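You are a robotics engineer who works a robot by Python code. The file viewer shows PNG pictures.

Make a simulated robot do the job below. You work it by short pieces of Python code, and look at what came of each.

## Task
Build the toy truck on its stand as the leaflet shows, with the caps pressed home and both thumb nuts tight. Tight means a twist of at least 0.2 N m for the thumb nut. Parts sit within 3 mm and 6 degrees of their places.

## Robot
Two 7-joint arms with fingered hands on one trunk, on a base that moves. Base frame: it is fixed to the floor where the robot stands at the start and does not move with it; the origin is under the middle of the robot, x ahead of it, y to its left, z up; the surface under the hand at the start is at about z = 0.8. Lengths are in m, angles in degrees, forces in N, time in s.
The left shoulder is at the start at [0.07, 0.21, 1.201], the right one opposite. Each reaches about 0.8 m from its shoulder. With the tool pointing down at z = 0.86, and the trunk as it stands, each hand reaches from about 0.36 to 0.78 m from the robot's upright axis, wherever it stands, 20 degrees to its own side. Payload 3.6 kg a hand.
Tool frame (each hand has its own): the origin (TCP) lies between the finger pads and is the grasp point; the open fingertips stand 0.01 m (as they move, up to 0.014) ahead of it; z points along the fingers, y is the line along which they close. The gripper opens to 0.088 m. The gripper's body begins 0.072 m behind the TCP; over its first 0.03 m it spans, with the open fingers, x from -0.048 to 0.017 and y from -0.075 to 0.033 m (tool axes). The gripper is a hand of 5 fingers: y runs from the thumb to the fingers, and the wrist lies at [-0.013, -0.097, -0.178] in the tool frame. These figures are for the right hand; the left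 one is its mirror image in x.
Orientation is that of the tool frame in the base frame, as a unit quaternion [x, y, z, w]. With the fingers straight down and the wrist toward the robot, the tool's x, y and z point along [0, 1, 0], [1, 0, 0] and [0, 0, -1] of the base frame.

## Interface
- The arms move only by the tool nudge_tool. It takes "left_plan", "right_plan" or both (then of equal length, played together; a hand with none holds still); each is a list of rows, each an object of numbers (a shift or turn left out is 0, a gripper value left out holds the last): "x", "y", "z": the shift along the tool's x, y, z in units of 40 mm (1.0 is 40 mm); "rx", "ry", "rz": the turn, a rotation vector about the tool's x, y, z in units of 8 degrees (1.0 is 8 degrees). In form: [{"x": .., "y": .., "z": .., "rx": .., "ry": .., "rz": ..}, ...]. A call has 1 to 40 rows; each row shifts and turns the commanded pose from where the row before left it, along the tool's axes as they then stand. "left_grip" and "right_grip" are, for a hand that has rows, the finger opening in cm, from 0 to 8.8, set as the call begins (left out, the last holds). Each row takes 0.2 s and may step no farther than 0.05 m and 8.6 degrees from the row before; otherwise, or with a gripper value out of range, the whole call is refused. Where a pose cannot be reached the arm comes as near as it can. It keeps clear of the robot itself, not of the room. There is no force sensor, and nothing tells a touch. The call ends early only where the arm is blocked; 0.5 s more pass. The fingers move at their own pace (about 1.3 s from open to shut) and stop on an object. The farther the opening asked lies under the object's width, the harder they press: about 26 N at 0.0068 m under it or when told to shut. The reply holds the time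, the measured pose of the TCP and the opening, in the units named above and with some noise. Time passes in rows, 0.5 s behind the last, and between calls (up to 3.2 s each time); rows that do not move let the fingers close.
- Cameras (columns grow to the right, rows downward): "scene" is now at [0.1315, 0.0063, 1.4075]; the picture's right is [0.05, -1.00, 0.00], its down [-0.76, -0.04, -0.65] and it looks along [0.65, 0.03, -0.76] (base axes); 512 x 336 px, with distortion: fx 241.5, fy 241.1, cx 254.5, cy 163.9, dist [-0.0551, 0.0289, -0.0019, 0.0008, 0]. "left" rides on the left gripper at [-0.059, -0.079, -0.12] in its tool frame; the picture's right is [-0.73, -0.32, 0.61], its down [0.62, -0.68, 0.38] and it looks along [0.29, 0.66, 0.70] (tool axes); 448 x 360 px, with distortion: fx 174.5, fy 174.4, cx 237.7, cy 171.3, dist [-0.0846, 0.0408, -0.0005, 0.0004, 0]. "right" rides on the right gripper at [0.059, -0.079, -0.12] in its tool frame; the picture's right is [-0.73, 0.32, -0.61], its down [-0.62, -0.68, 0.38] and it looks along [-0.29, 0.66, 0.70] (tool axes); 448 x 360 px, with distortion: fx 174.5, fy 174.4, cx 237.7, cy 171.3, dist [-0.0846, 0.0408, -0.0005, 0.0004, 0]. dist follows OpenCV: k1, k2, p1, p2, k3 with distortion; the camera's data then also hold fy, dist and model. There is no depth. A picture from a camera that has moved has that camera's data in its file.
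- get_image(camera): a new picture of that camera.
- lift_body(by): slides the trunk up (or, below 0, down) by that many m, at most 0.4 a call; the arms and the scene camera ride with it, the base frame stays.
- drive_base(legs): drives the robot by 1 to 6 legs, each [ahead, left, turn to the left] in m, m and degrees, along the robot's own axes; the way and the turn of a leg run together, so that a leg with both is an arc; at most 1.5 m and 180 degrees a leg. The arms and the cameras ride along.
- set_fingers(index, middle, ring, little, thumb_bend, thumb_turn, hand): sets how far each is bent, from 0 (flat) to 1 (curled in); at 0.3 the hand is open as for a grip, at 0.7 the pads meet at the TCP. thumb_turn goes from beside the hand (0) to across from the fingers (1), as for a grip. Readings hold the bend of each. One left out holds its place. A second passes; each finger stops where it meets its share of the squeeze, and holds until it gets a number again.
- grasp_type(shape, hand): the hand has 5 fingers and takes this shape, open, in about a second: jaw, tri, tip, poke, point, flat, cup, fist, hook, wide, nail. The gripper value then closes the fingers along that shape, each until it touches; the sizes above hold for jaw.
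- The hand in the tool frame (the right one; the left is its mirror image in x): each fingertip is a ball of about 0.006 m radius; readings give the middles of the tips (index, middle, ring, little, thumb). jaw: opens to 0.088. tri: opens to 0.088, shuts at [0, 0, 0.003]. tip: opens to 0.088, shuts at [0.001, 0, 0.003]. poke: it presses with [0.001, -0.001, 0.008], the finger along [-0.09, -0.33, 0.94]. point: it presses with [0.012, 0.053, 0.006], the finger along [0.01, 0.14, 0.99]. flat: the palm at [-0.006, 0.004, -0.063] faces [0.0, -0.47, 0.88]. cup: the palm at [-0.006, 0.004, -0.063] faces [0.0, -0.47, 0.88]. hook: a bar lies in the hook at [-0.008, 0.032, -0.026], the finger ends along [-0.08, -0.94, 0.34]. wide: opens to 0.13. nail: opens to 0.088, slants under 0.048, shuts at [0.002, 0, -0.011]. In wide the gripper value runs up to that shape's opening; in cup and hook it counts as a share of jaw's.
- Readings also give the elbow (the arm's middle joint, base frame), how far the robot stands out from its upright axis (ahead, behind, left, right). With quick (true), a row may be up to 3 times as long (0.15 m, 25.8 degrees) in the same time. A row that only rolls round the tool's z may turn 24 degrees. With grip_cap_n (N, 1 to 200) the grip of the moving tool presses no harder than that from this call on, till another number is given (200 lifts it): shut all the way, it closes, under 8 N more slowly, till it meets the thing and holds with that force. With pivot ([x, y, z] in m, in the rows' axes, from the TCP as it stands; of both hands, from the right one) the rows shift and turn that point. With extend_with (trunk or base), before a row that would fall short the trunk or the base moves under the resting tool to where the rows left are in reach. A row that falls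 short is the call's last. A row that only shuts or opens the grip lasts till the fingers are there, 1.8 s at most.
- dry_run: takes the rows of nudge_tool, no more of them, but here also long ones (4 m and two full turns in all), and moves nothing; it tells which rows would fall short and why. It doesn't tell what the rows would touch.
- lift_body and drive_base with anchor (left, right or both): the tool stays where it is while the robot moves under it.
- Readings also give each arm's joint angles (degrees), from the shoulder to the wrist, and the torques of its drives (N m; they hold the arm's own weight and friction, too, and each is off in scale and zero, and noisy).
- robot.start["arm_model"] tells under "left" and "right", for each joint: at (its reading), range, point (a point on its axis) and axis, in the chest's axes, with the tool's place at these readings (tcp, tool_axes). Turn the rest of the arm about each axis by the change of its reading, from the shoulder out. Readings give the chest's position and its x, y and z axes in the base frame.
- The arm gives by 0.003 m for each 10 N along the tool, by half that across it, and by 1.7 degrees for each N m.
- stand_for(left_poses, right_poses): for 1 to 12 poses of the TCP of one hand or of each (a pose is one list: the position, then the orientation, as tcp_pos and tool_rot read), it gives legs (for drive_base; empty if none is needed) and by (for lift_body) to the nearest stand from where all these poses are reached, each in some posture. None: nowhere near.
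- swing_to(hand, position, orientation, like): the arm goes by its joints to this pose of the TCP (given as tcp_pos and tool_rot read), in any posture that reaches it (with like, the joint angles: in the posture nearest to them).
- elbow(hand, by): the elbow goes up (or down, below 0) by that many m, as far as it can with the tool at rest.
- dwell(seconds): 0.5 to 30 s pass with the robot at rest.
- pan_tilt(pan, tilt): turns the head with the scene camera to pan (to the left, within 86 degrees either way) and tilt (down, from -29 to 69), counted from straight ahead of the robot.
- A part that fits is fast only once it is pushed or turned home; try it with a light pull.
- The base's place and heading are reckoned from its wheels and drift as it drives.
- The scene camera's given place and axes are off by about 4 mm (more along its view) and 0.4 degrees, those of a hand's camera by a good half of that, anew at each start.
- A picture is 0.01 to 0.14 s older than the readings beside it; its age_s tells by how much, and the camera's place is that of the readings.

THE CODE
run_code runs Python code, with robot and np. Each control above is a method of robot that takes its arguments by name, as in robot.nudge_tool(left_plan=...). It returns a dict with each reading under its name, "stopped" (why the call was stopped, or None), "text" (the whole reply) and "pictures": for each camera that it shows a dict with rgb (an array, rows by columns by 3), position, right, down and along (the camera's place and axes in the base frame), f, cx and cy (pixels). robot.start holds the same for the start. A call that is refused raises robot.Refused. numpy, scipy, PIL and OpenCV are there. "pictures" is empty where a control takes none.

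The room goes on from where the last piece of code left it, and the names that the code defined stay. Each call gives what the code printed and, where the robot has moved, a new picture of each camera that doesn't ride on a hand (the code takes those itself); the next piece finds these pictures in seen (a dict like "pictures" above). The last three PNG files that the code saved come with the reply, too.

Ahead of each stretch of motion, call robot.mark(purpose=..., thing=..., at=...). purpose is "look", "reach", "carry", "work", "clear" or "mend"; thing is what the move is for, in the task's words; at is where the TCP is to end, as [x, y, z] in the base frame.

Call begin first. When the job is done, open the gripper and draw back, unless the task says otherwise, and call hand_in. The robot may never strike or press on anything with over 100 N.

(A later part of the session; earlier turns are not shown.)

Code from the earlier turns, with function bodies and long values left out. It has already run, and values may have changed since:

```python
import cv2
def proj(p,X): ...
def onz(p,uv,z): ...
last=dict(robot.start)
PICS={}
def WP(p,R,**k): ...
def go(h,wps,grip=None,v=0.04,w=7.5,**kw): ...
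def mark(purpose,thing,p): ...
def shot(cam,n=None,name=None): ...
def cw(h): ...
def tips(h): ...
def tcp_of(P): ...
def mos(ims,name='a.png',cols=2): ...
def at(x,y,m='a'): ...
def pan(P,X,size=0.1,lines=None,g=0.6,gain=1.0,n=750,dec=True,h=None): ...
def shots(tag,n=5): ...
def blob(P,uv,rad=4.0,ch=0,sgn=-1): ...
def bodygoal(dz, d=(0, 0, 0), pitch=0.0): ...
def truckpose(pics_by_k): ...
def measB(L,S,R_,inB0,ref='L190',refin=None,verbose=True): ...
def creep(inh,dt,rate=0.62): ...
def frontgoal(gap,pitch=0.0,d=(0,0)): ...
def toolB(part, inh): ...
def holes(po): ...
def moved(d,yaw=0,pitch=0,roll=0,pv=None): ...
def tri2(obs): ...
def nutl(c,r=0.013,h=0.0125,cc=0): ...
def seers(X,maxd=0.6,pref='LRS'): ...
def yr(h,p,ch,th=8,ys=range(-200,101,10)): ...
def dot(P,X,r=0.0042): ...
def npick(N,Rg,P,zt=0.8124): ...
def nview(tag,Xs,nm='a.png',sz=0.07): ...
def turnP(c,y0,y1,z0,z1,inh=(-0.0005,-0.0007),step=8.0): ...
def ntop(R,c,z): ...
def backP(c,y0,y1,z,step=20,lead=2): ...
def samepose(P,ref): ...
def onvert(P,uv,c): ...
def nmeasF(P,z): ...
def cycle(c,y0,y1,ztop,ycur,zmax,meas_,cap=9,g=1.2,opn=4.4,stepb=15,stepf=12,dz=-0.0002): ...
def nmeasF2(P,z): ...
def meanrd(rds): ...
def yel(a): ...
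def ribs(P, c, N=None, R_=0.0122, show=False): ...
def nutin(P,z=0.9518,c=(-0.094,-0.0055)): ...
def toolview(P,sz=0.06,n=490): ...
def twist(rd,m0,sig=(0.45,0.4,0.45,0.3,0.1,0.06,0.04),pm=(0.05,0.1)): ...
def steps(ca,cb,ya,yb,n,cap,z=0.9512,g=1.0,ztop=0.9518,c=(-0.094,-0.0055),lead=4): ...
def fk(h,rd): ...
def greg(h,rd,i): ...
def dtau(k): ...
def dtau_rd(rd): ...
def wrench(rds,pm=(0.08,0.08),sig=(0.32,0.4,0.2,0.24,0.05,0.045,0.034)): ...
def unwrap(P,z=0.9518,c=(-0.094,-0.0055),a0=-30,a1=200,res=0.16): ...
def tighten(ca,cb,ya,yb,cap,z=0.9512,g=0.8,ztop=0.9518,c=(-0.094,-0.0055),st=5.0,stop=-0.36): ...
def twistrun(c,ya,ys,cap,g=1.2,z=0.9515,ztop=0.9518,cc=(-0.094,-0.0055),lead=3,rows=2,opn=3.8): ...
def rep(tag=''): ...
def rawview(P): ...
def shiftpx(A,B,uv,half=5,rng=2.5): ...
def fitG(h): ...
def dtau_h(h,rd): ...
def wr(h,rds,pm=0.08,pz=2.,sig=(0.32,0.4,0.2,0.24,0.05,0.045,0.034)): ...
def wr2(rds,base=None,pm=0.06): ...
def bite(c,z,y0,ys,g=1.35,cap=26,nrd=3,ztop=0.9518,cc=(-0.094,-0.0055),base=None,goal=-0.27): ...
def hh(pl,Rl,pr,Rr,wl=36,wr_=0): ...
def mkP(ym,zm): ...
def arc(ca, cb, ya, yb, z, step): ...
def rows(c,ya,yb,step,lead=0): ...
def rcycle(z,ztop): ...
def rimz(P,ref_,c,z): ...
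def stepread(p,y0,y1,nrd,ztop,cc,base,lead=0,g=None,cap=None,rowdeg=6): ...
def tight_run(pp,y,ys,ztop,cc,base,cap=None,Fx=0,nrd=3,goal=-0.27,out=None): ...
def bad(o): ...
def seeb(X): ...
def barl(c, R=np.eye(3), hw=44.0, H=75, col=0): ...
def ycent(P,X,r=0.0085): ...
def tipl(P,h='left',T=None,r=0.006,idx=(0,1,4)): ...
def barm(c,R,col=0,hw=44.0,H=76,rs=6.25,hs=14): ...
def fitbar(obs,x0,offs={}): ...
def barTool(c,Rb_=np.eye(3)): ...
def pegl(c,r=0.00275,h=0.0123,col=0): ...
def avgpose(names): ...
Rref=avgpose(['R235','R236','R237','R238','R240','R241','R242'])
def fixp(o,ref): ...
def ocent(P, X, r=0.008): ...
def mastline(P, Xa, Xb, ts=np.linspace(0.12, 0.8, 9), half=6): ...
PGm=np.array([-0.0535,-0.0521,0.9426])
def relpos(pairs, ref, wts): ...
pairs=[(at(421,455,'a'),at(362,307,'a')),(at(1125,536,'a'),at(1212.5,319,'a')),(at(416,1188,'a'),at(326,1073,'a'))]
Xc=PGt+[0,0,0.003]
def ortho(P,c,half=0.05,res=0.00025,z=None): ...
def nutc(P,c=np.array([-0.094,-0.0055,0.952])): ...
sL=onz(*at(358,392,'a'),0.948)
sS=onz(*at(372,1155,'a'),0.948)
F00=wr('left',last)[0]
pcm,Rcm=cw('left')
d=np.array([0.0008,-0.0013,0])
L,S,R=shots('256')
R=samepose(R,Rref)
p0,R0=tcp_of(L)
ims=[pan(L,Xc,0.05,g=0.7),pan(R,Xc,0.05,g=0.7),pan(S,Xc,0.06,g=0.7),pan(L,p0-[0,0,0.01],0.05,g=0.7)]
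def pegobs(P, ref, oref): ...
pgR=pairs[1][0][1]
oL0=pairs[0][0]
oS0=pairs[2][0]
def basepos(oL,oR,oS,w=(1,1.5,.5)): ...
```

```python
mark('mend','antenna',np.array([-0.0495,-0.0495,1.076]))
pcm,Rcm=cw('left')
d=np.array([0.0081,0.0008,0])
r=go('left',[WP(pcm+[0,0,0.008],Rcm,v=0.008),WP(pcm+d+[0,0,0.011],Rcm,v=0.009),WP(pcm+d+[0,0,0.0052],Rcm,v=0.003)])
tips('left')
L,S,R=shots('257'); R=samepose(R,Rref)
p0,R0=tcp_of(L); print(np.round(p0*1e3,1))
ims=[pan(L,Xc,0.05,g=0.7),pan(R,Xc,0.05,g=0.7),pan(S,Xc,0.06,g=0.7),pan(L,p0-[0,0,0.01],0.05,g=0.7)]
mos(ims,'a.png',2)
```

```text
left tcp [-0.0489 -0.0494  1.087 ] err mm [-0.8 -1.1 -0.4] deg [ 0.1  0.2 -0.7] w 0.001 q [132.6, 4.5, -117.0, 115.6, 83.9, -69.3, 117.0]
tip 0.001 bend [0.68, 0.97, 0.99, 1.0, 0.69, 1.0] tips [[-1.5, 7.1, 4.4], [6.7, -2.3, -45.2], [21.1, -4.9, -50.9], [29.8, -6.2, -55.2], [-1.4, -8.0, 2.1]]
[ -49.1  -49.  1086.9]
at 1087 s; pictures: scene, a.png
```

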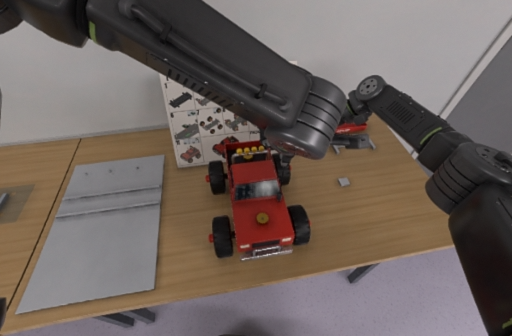

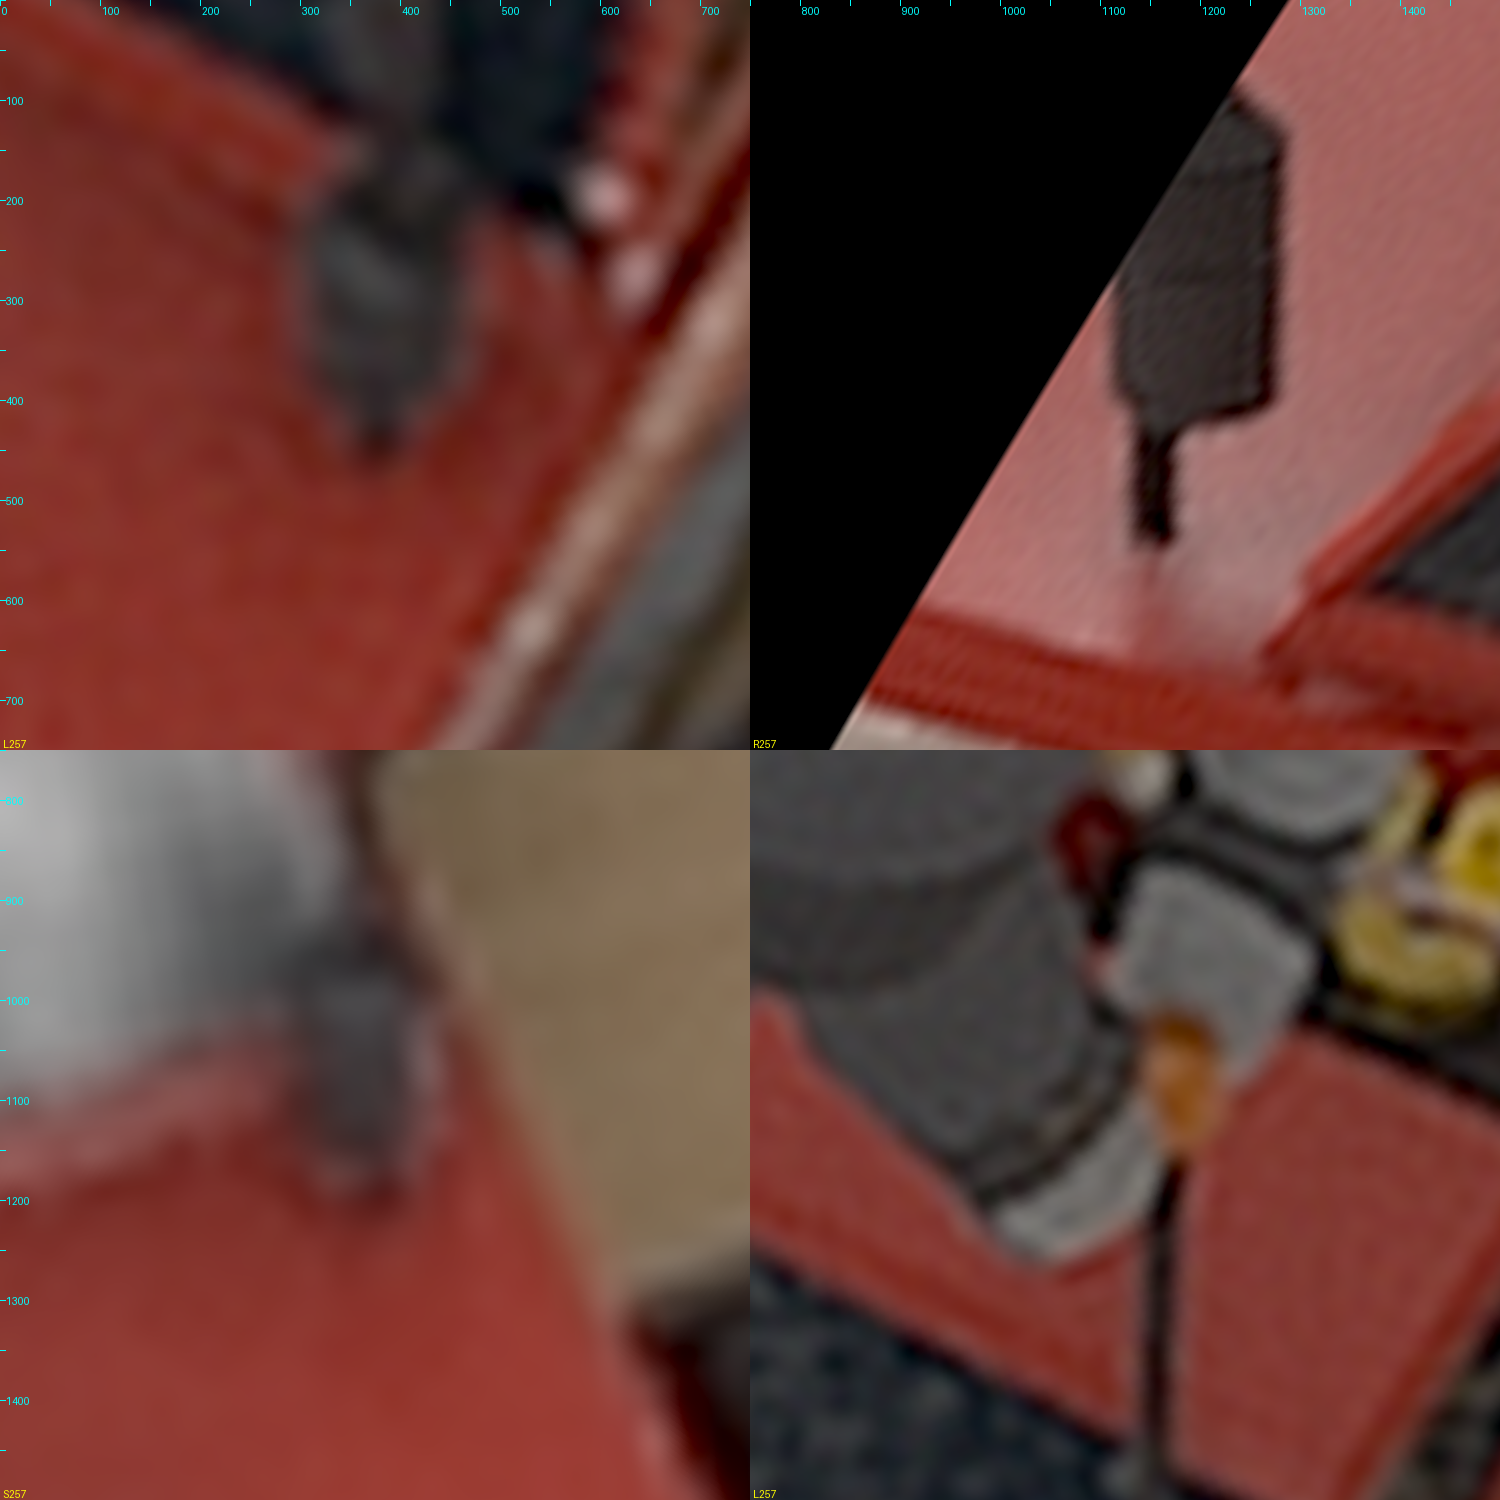

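```python
ims=[]
for i in range(6):
    P=shot('right',1,'tmp'); P=samepose(P,Rref); ims.append(pan(P,Xc,0.04,g=0.7,n=500,dec=False))
mos(ims,'b.png',3)
print(basepos(at(388,348,'a'),at(1193,387,'a'),at(356,1118,'a')))
print(last['t'])
```

```text
(array([2.41, 1.17, 2.37]), array([0.17, 0.14, 0.6 ]))
1087.2
at 1087 s; pictures: b.png
```

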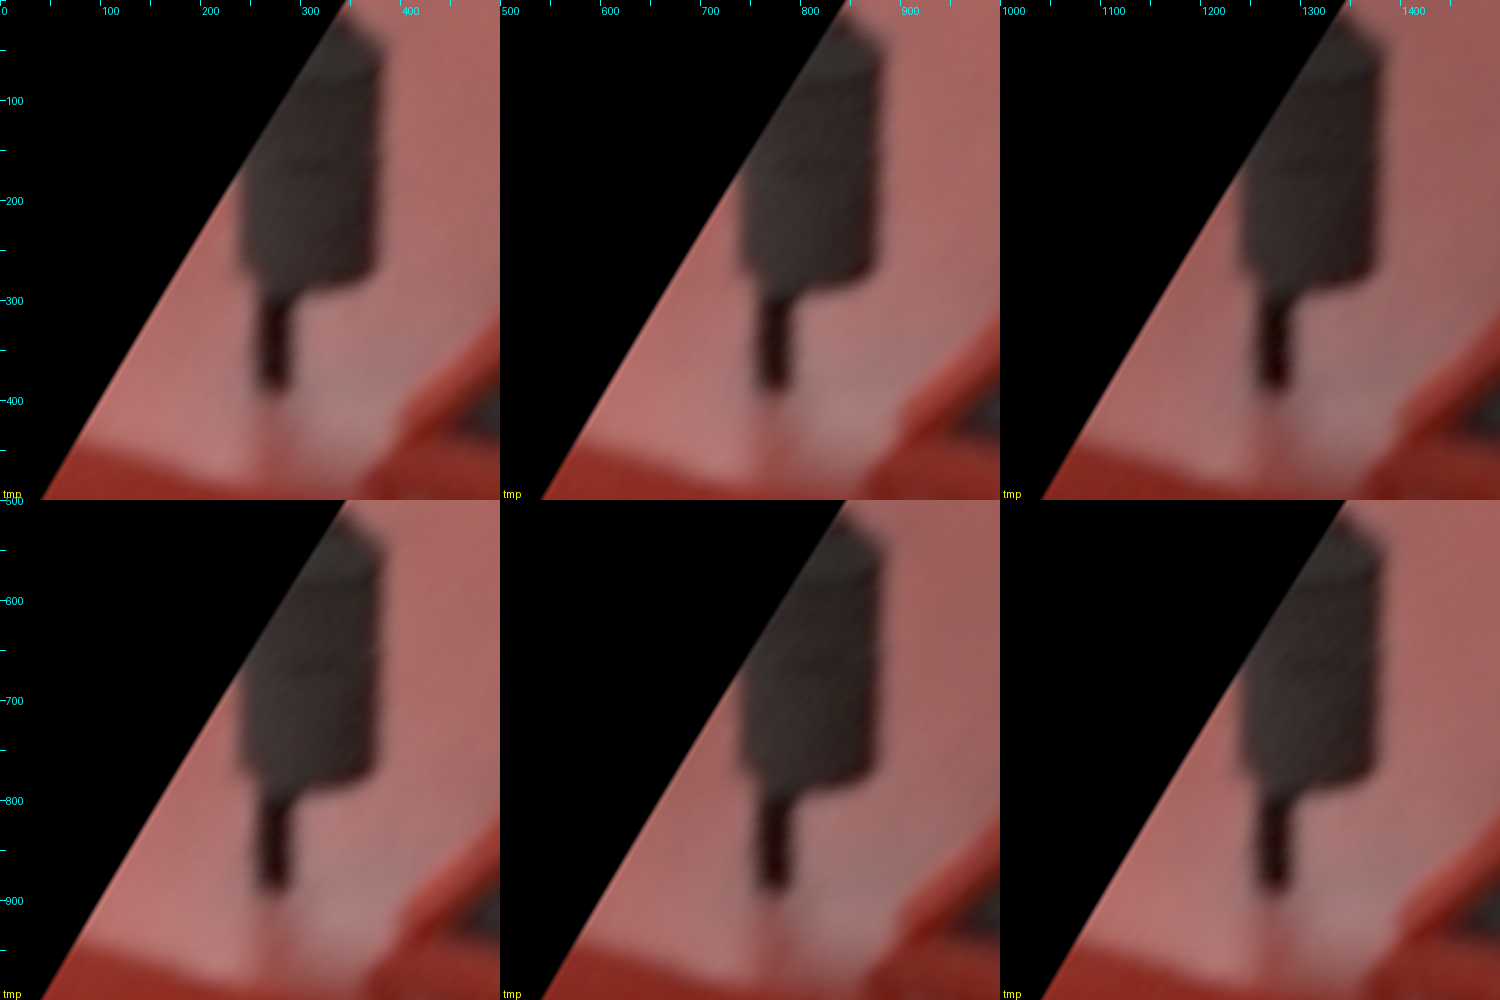

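```python
pcm,Rcm=cw('left')
d=np.array([-0.0023,-0.0012,0])
r=go('left',[WP(pcm+d+[0,0,0.004],Rcm,v=0.003),WP(pcm+d+[0,0,-0.0008],Rcm,v=0.0017)])
tips('left')
L,S,R=shots('258'); R=samepose(R,Rref)
p0,R0=tcp_of(L); print(np.round(p0*1e3,1), np.round(nutc(L),2), np.round(nutc(PICS['L257']),2))
ims=[pan(L,Xc,0.05,g=0.7),pan(R,Xc,0.05,g=0.7),pan(S,Xc,0.06,g=0.7),pan(L,p0-[0,0,0.01],0.05,g=0.7)]
mos(ims,'a.png',2)
```

```text
left tcp [-0.0493 -0.0489  1.0854] err mm [ 1.1  0.6 -1.2] deg [ 0.2  0.2 -0.7] w 0.001 q [132.4, 4.2, -117.0, 115.6, 83.7, -69.4, 117.5]
tip 0.001 bend [0.68, 0.97, 0.99, 1.0, 0.69, 1.0] tips [[-1.5, 7.1, 4.4], [6.7, -2.3, -45.2], [21.1, -4.9, -50.9], [29.8, -6.2, -55.2], [-1.4, -8.0, 2.1]]
[ -50.3  -49.8 1085.4] [-0.95  0.62] [-1.16  0.19]
at 1089 s; pictures: scene, a.png
```

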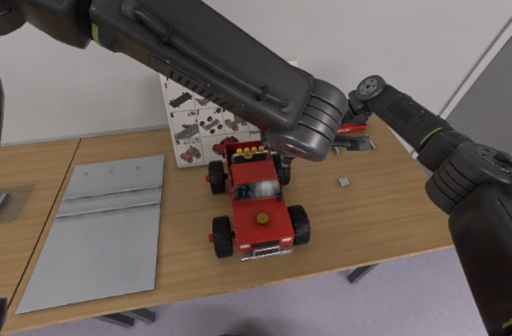

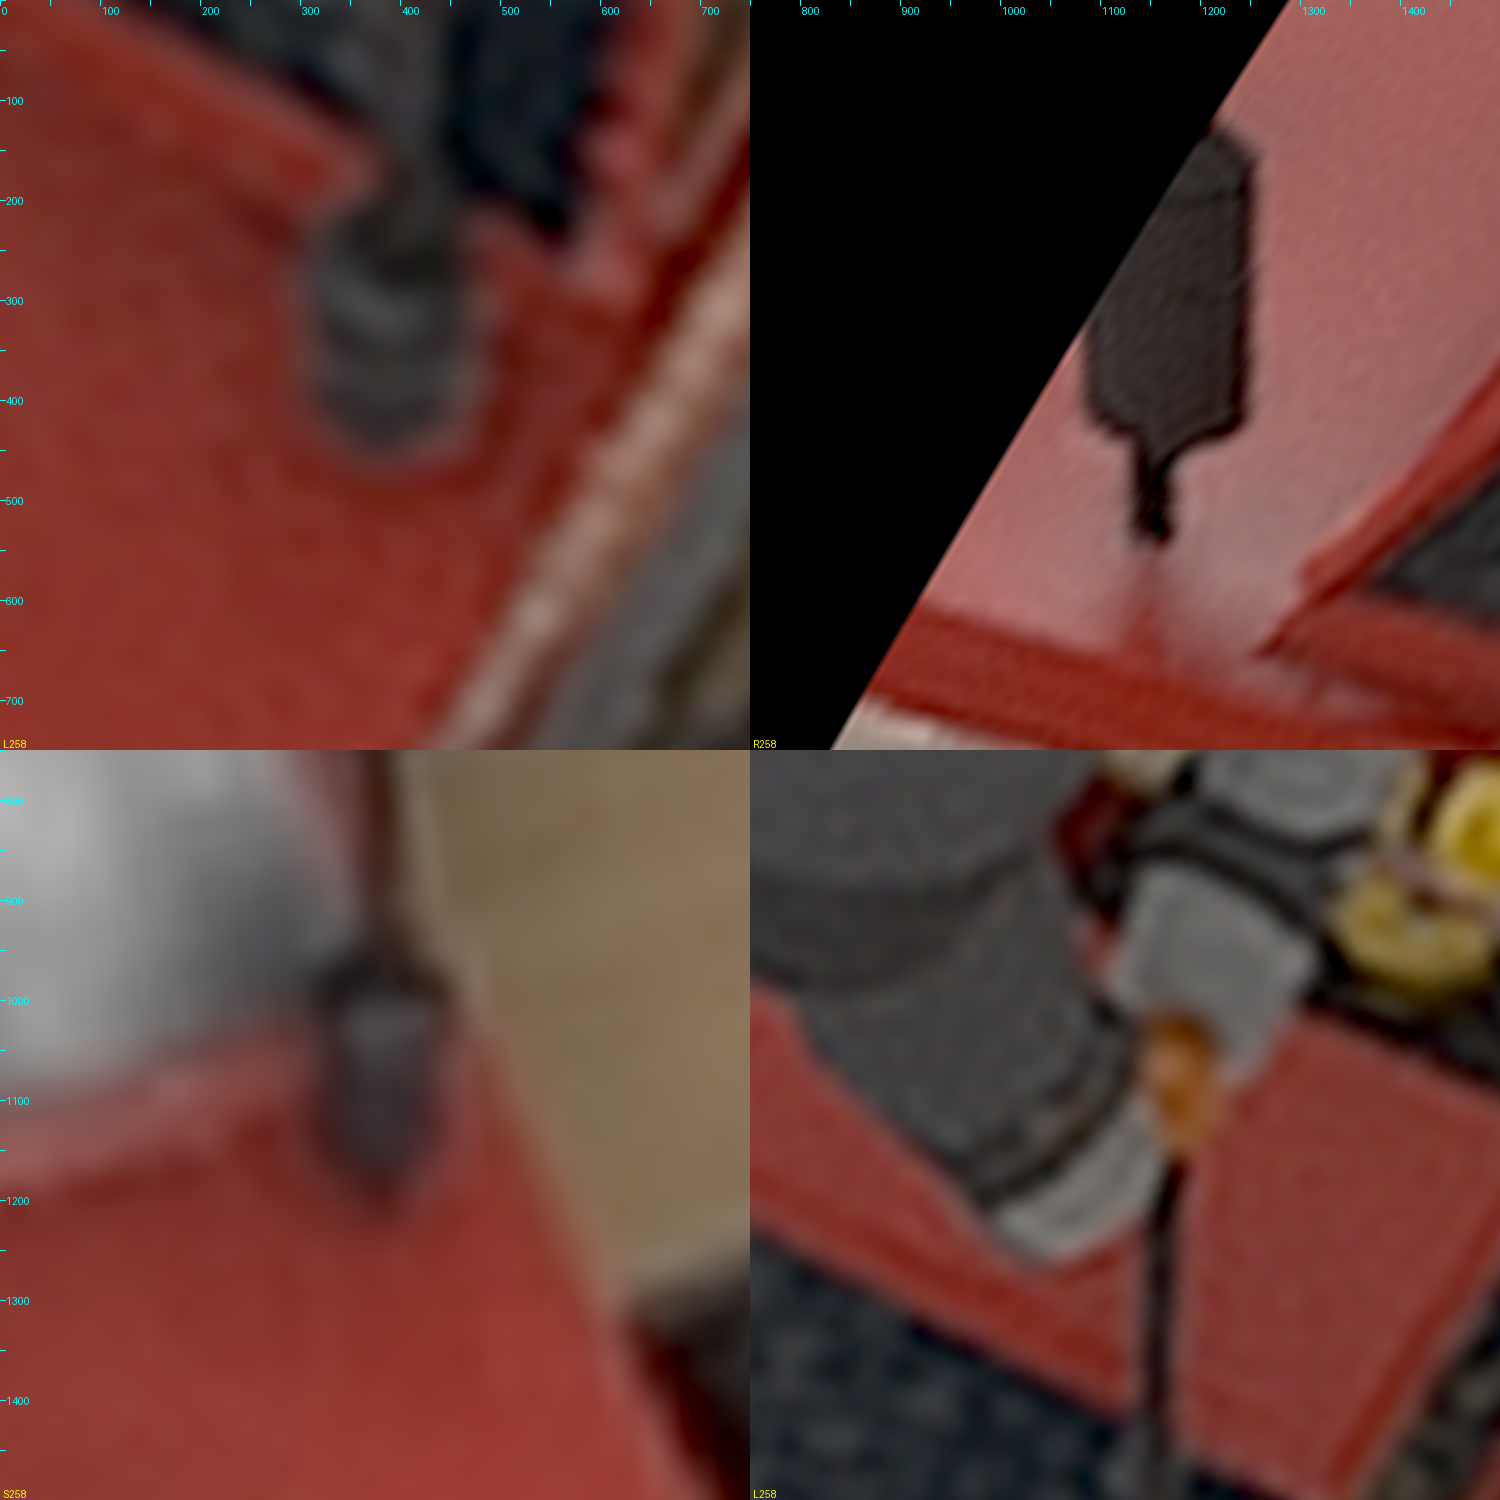

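```python
print(basepos(at(386,391,'a'),at(1167,406,'a'),at(378,1135,'a')))
mark('carry','antenna',np.array([-0.0505,-0.0498,1.075]))
F00=wr('left',last)[0]
pcm,Rcm=cw('left')
r=go('left',[WP(pcm+[-0.0003,0,-0.0036],Rcm,v=0.0018)])
tips('left'); print(np.round(wr('left',last)[0]-F00,1))
L,S,R=shots('259'); R=samepose(R,Rref)
p0,R0=tcp_of(L); print(np.round(p0*1e3,1), np.round(nutc(L),2))
ims=[pan(L,Xc,0.05,g=0.7),pan(R,Xc,0.05,g=0.7),pan(S,Xc,0.06,g=0.7),pan(L,p0-[0,0,0.01],0.05,g=0.7)]
mos(ims,'a.png',2)
```

```text
(array([0.71, 0.03, 0.91]), array([0.97, 0.46, 0.45]))
left tcp [-0.052  -0.0495  1.0818] err mm [-1.3  0.  -1.2] deg [ 0.2  0.2 -0.7] w 0.001 q [132.1, 4.0, -117.2, 115.8, 83.2, -69.3, 118.0]
tip 0.001 bend [0.68, 0.97, 0.99, 1.0, 0.69, 1.0] tips [[-1.5, 7.1, 4.4], [6.7, -2.3, -45.2], [21.1, -4.9, -50.9], [29.8, -6.2, -55.2], [-1.4, -8.0, 2.1]]
[-0.2  0.1  0.3]
[ -51.5  -49.9 1081.6] [-1.68  0.27]
at 1090 s; pictures: scene, a.png
```

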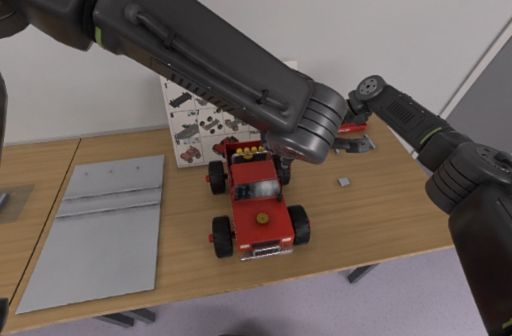

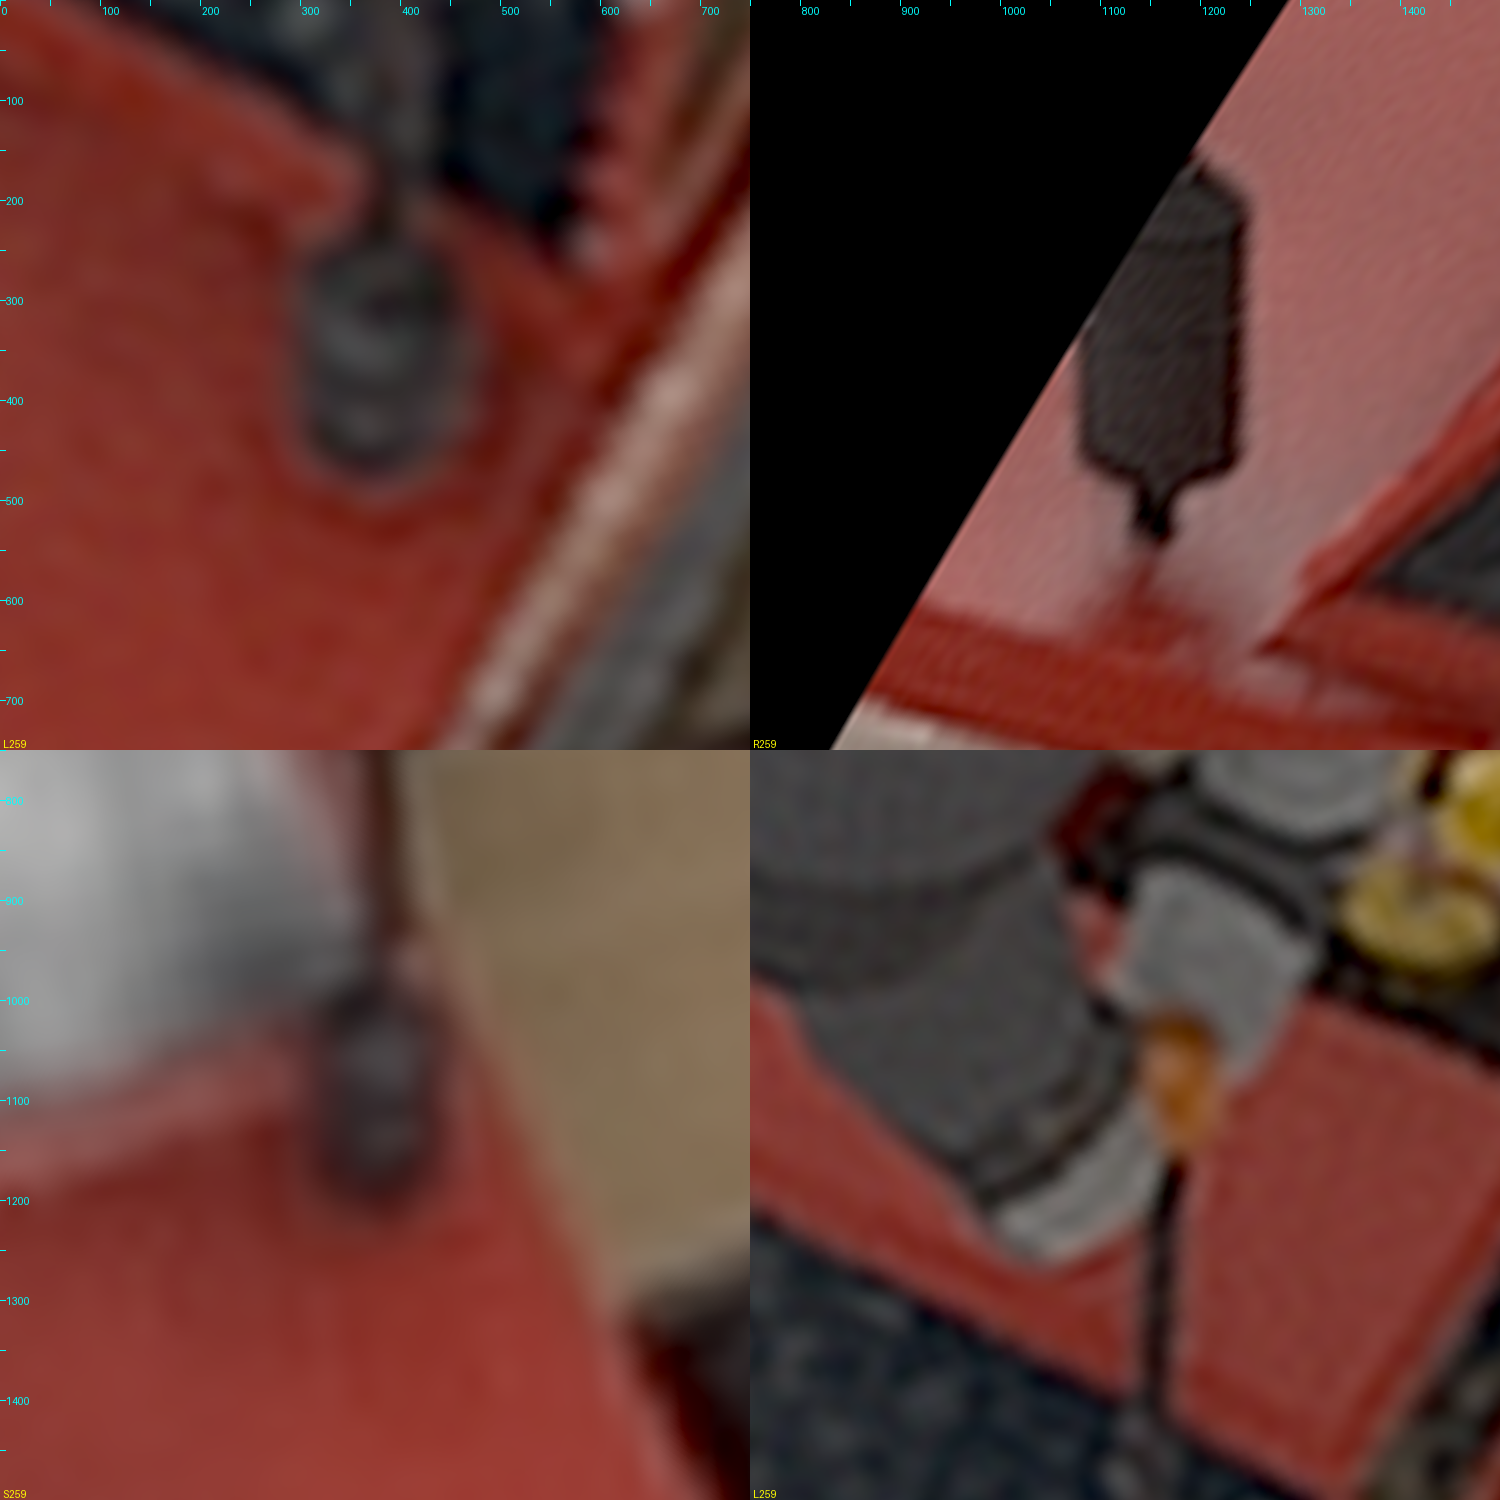

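```python
pcm,Rcm=cw('left')
r=go('left',[WP(pcm+[-0.001,-0.0004,-0.0068],Rcm,v=0.0018)])
tips('left'); print(np.round(wr('left',last)[0]-F00,1))
L,S,R=shots('260'); R=samepose(R,Rref)
p0,R0=tcp_of(L); print(np.round(p0*1e3,1), np.round(nutc(L),2))
ims=[pan(L,Xc,0.05,g=0.7),pan(R,Xc,0.05,g=0.7),pan(S,Xc,0.06,g=0.7),pan(L,p0-[0,0,0.01],0.05,g=0.7)]
mos(ims,'a.png',2)
```

```text
left tcp [-0.0534 -0.0502  1.0748] err mm [-1.7 -0.3 -1.4] deg [ 0.2  0.2 -0.7] w 0.001 q [131.4, 3.5, -117.6, 116.2, 82.3, -69.2, 119.2]
tip 0.001 bend [0.68, 0.97, 0.99, 1.0, 0.69, 1.0] tips [[-1.5, 7.1, 4.4], [6.7, -2.3, -45.2], [21.1, -4.9, -50.9], [29.8, -6.2, -55.2], [-1.4, -8.0, 2.1]]
[-0.6  0.4  0.6]
[ -52.9  -50.1 1074.8] [-1.5   0.59]
at 1091 s; pictures: scene, a.png
```

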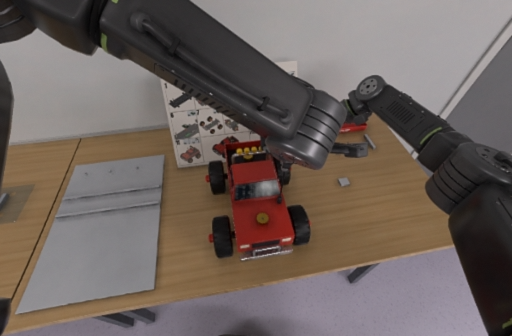

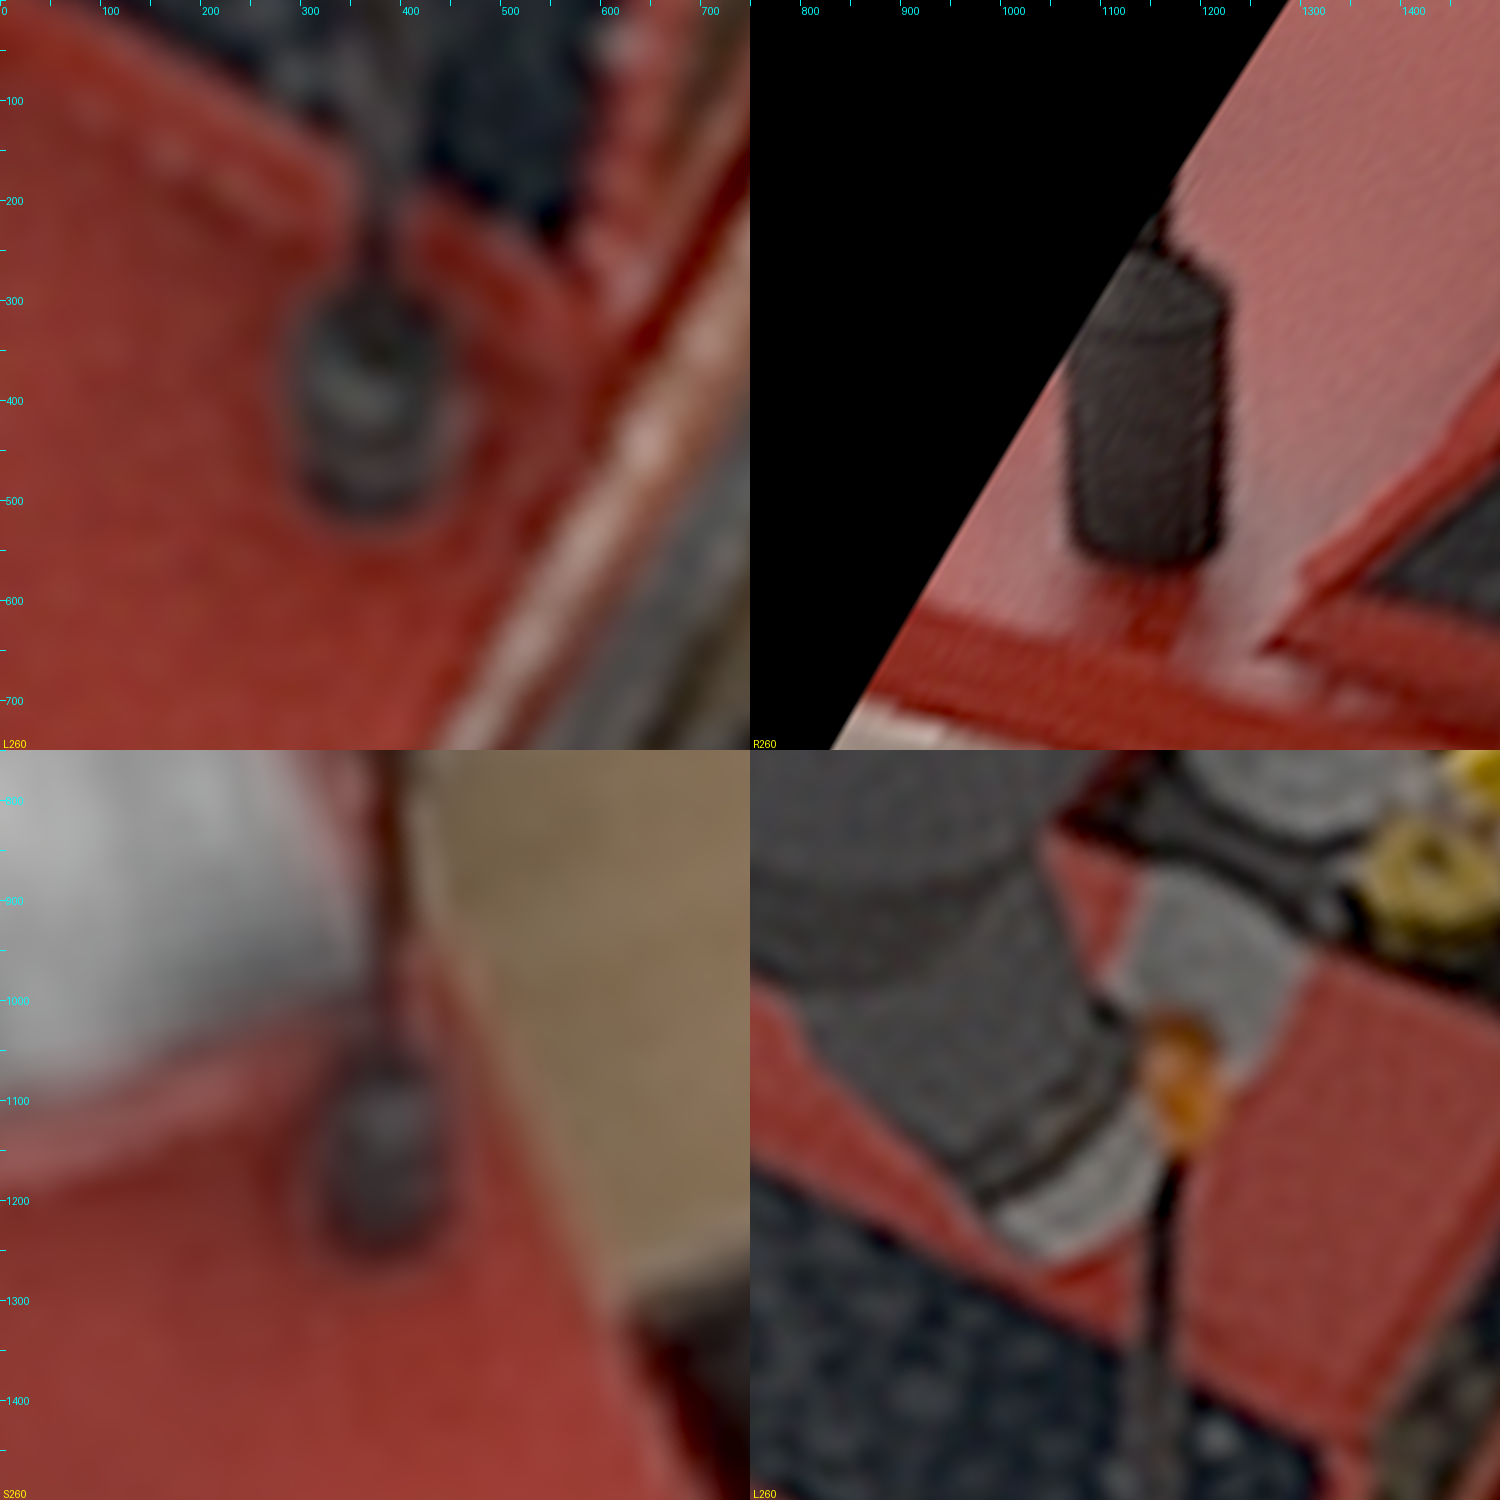

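```python
pcm,Rcm=cw('left')
mark('work','antenna',pcm-np.array([0,0,0.002]))
r=go('left',[WP(pcm+[0.0003,0,-0.0025],Rcm,v=0.0013)])
tips('left'); print(np.round(wr('left',last)[0]-F00,1))
L,S,R=shots('261'); R=samepose(R,Rref)
p0,R0=tcp_of(L); print(np.round(p0*1e3,1), np.round(nutc(L),2))
ims=[pan(L,Xc,0.05,g=0.7),pan(R,Xc,0.05,g=0.7),pan(S,Xc,0.06,g=0.7),pan(L,p0-[0,0,0.01],0.05,g=0.7)]
mos(ims,'a.png',2)
```

```text
left tcp [-0.053  -0.0496  1.0728] err mm [-1.7  0.3 -0.9] deg [ 0.2  0.2 -0.7] w 0.0021 q [131.2, 3.4, -117.8, 116.2, 82.1, -69.2, 119.4]
tip 0.0021 bend [0.69, 0.97, 0.99, 1.0, 0.69, 1.0] tips [[-0.8, 7.3, 3.1], [6.7, -2.3, -45.2], [21.0, -4.8, -51.7], [30.8, -6.7, -57.7], [0.1, -6.6, 3.0]]
[-0.2 -0.2 -1.7]
[ -52.7  -49.4 1073.2] [-1.2   0.58]
at 1092 s; pictures: scene, a.png
```

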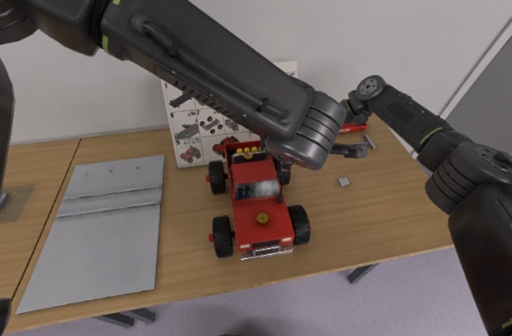

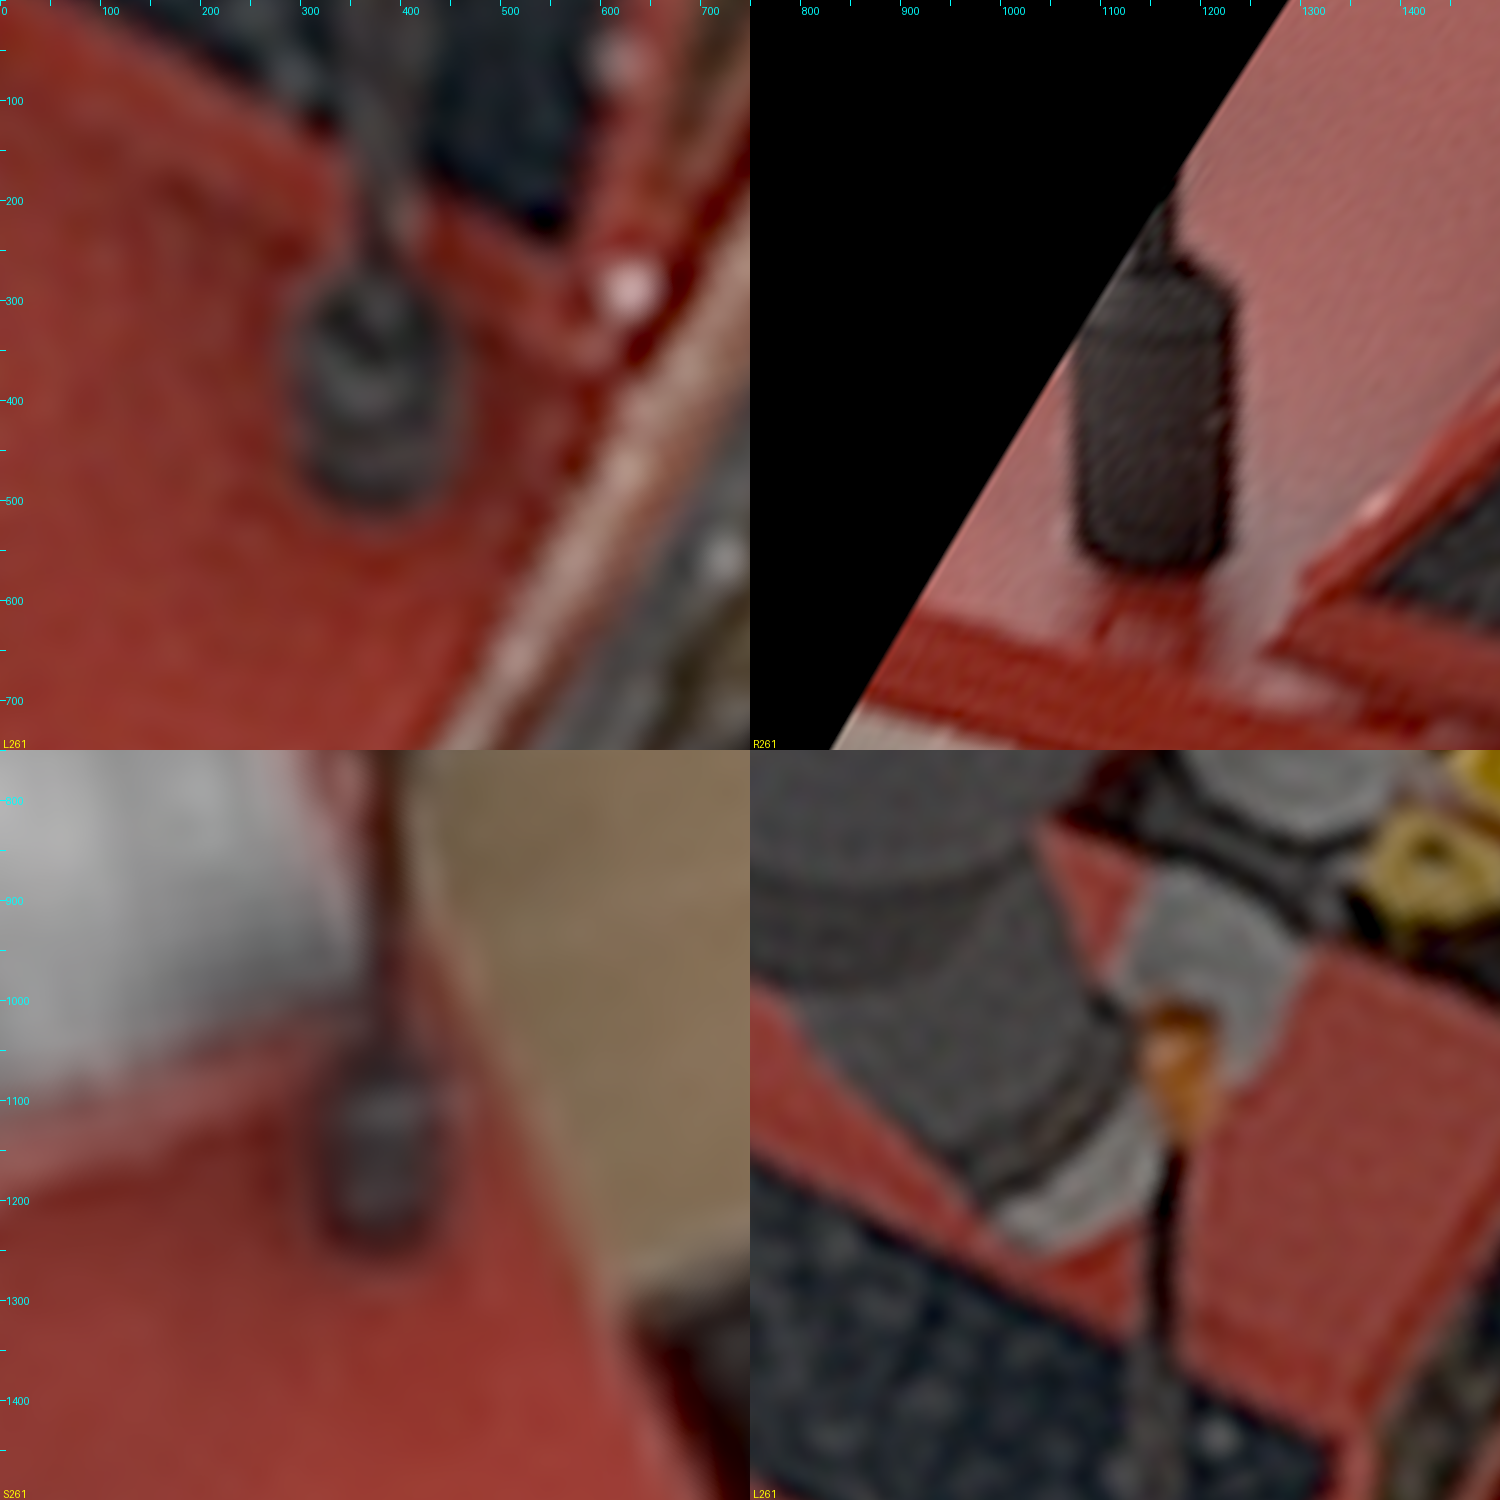

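```python
pcm,Rcm=cw('left')
up=pcm+np.array([0,0.003,0.035])
mark('clear','antenna',up)
r=go('left',[WP(pcm+[0,0,0.0006],Rcm,v=0.0003),WP(pcm+[0,0,0.008],Rcm,v=0.005),WP(up,Rcm,v=0.014)],grip=4.0)
tips('left')
L,S,R=shots('262'); R=samepose(R,Rref)
Xm=np.array([-0.0537,-0.0522,1.01])
ln=[(np.array([[-0.0537,-0.0522,0.938],[-0.0537,-0.0522,1.078]]),0)]
ims=[pan(L,Xm,0.16,g=0.7,lines=ln),pan(R,Xc,0.05,g=0.7),pan(S,Xm,0.18,g=0.7,lines=ln),pan(L,Xm,0.16,g=0.7)]
mos(ims,'a.png',2)
```

```text
left tcp [-0.0519 -0.0474  1.1077] err mm [-0.5 -0.4 -1. ] deg [ 0.2  0.2 -0.7] w 0.0384 q [134.0, 6.1, -114.6, 115.4, 86.4, -71.2, 114.5]
tip 0.0384 bend [0.51, 0.93, 0.95, 0.96, 0.54, 1.0] tips [[0.0, 26.0, 3.9], [6.5, -3.0, -39.9], [20.4, -6.1, -47.2], [30.4, -6.8, -52.4], [0.4, -27.8, 3.2]]
at 1095 s; pictures: scene, a.png
```

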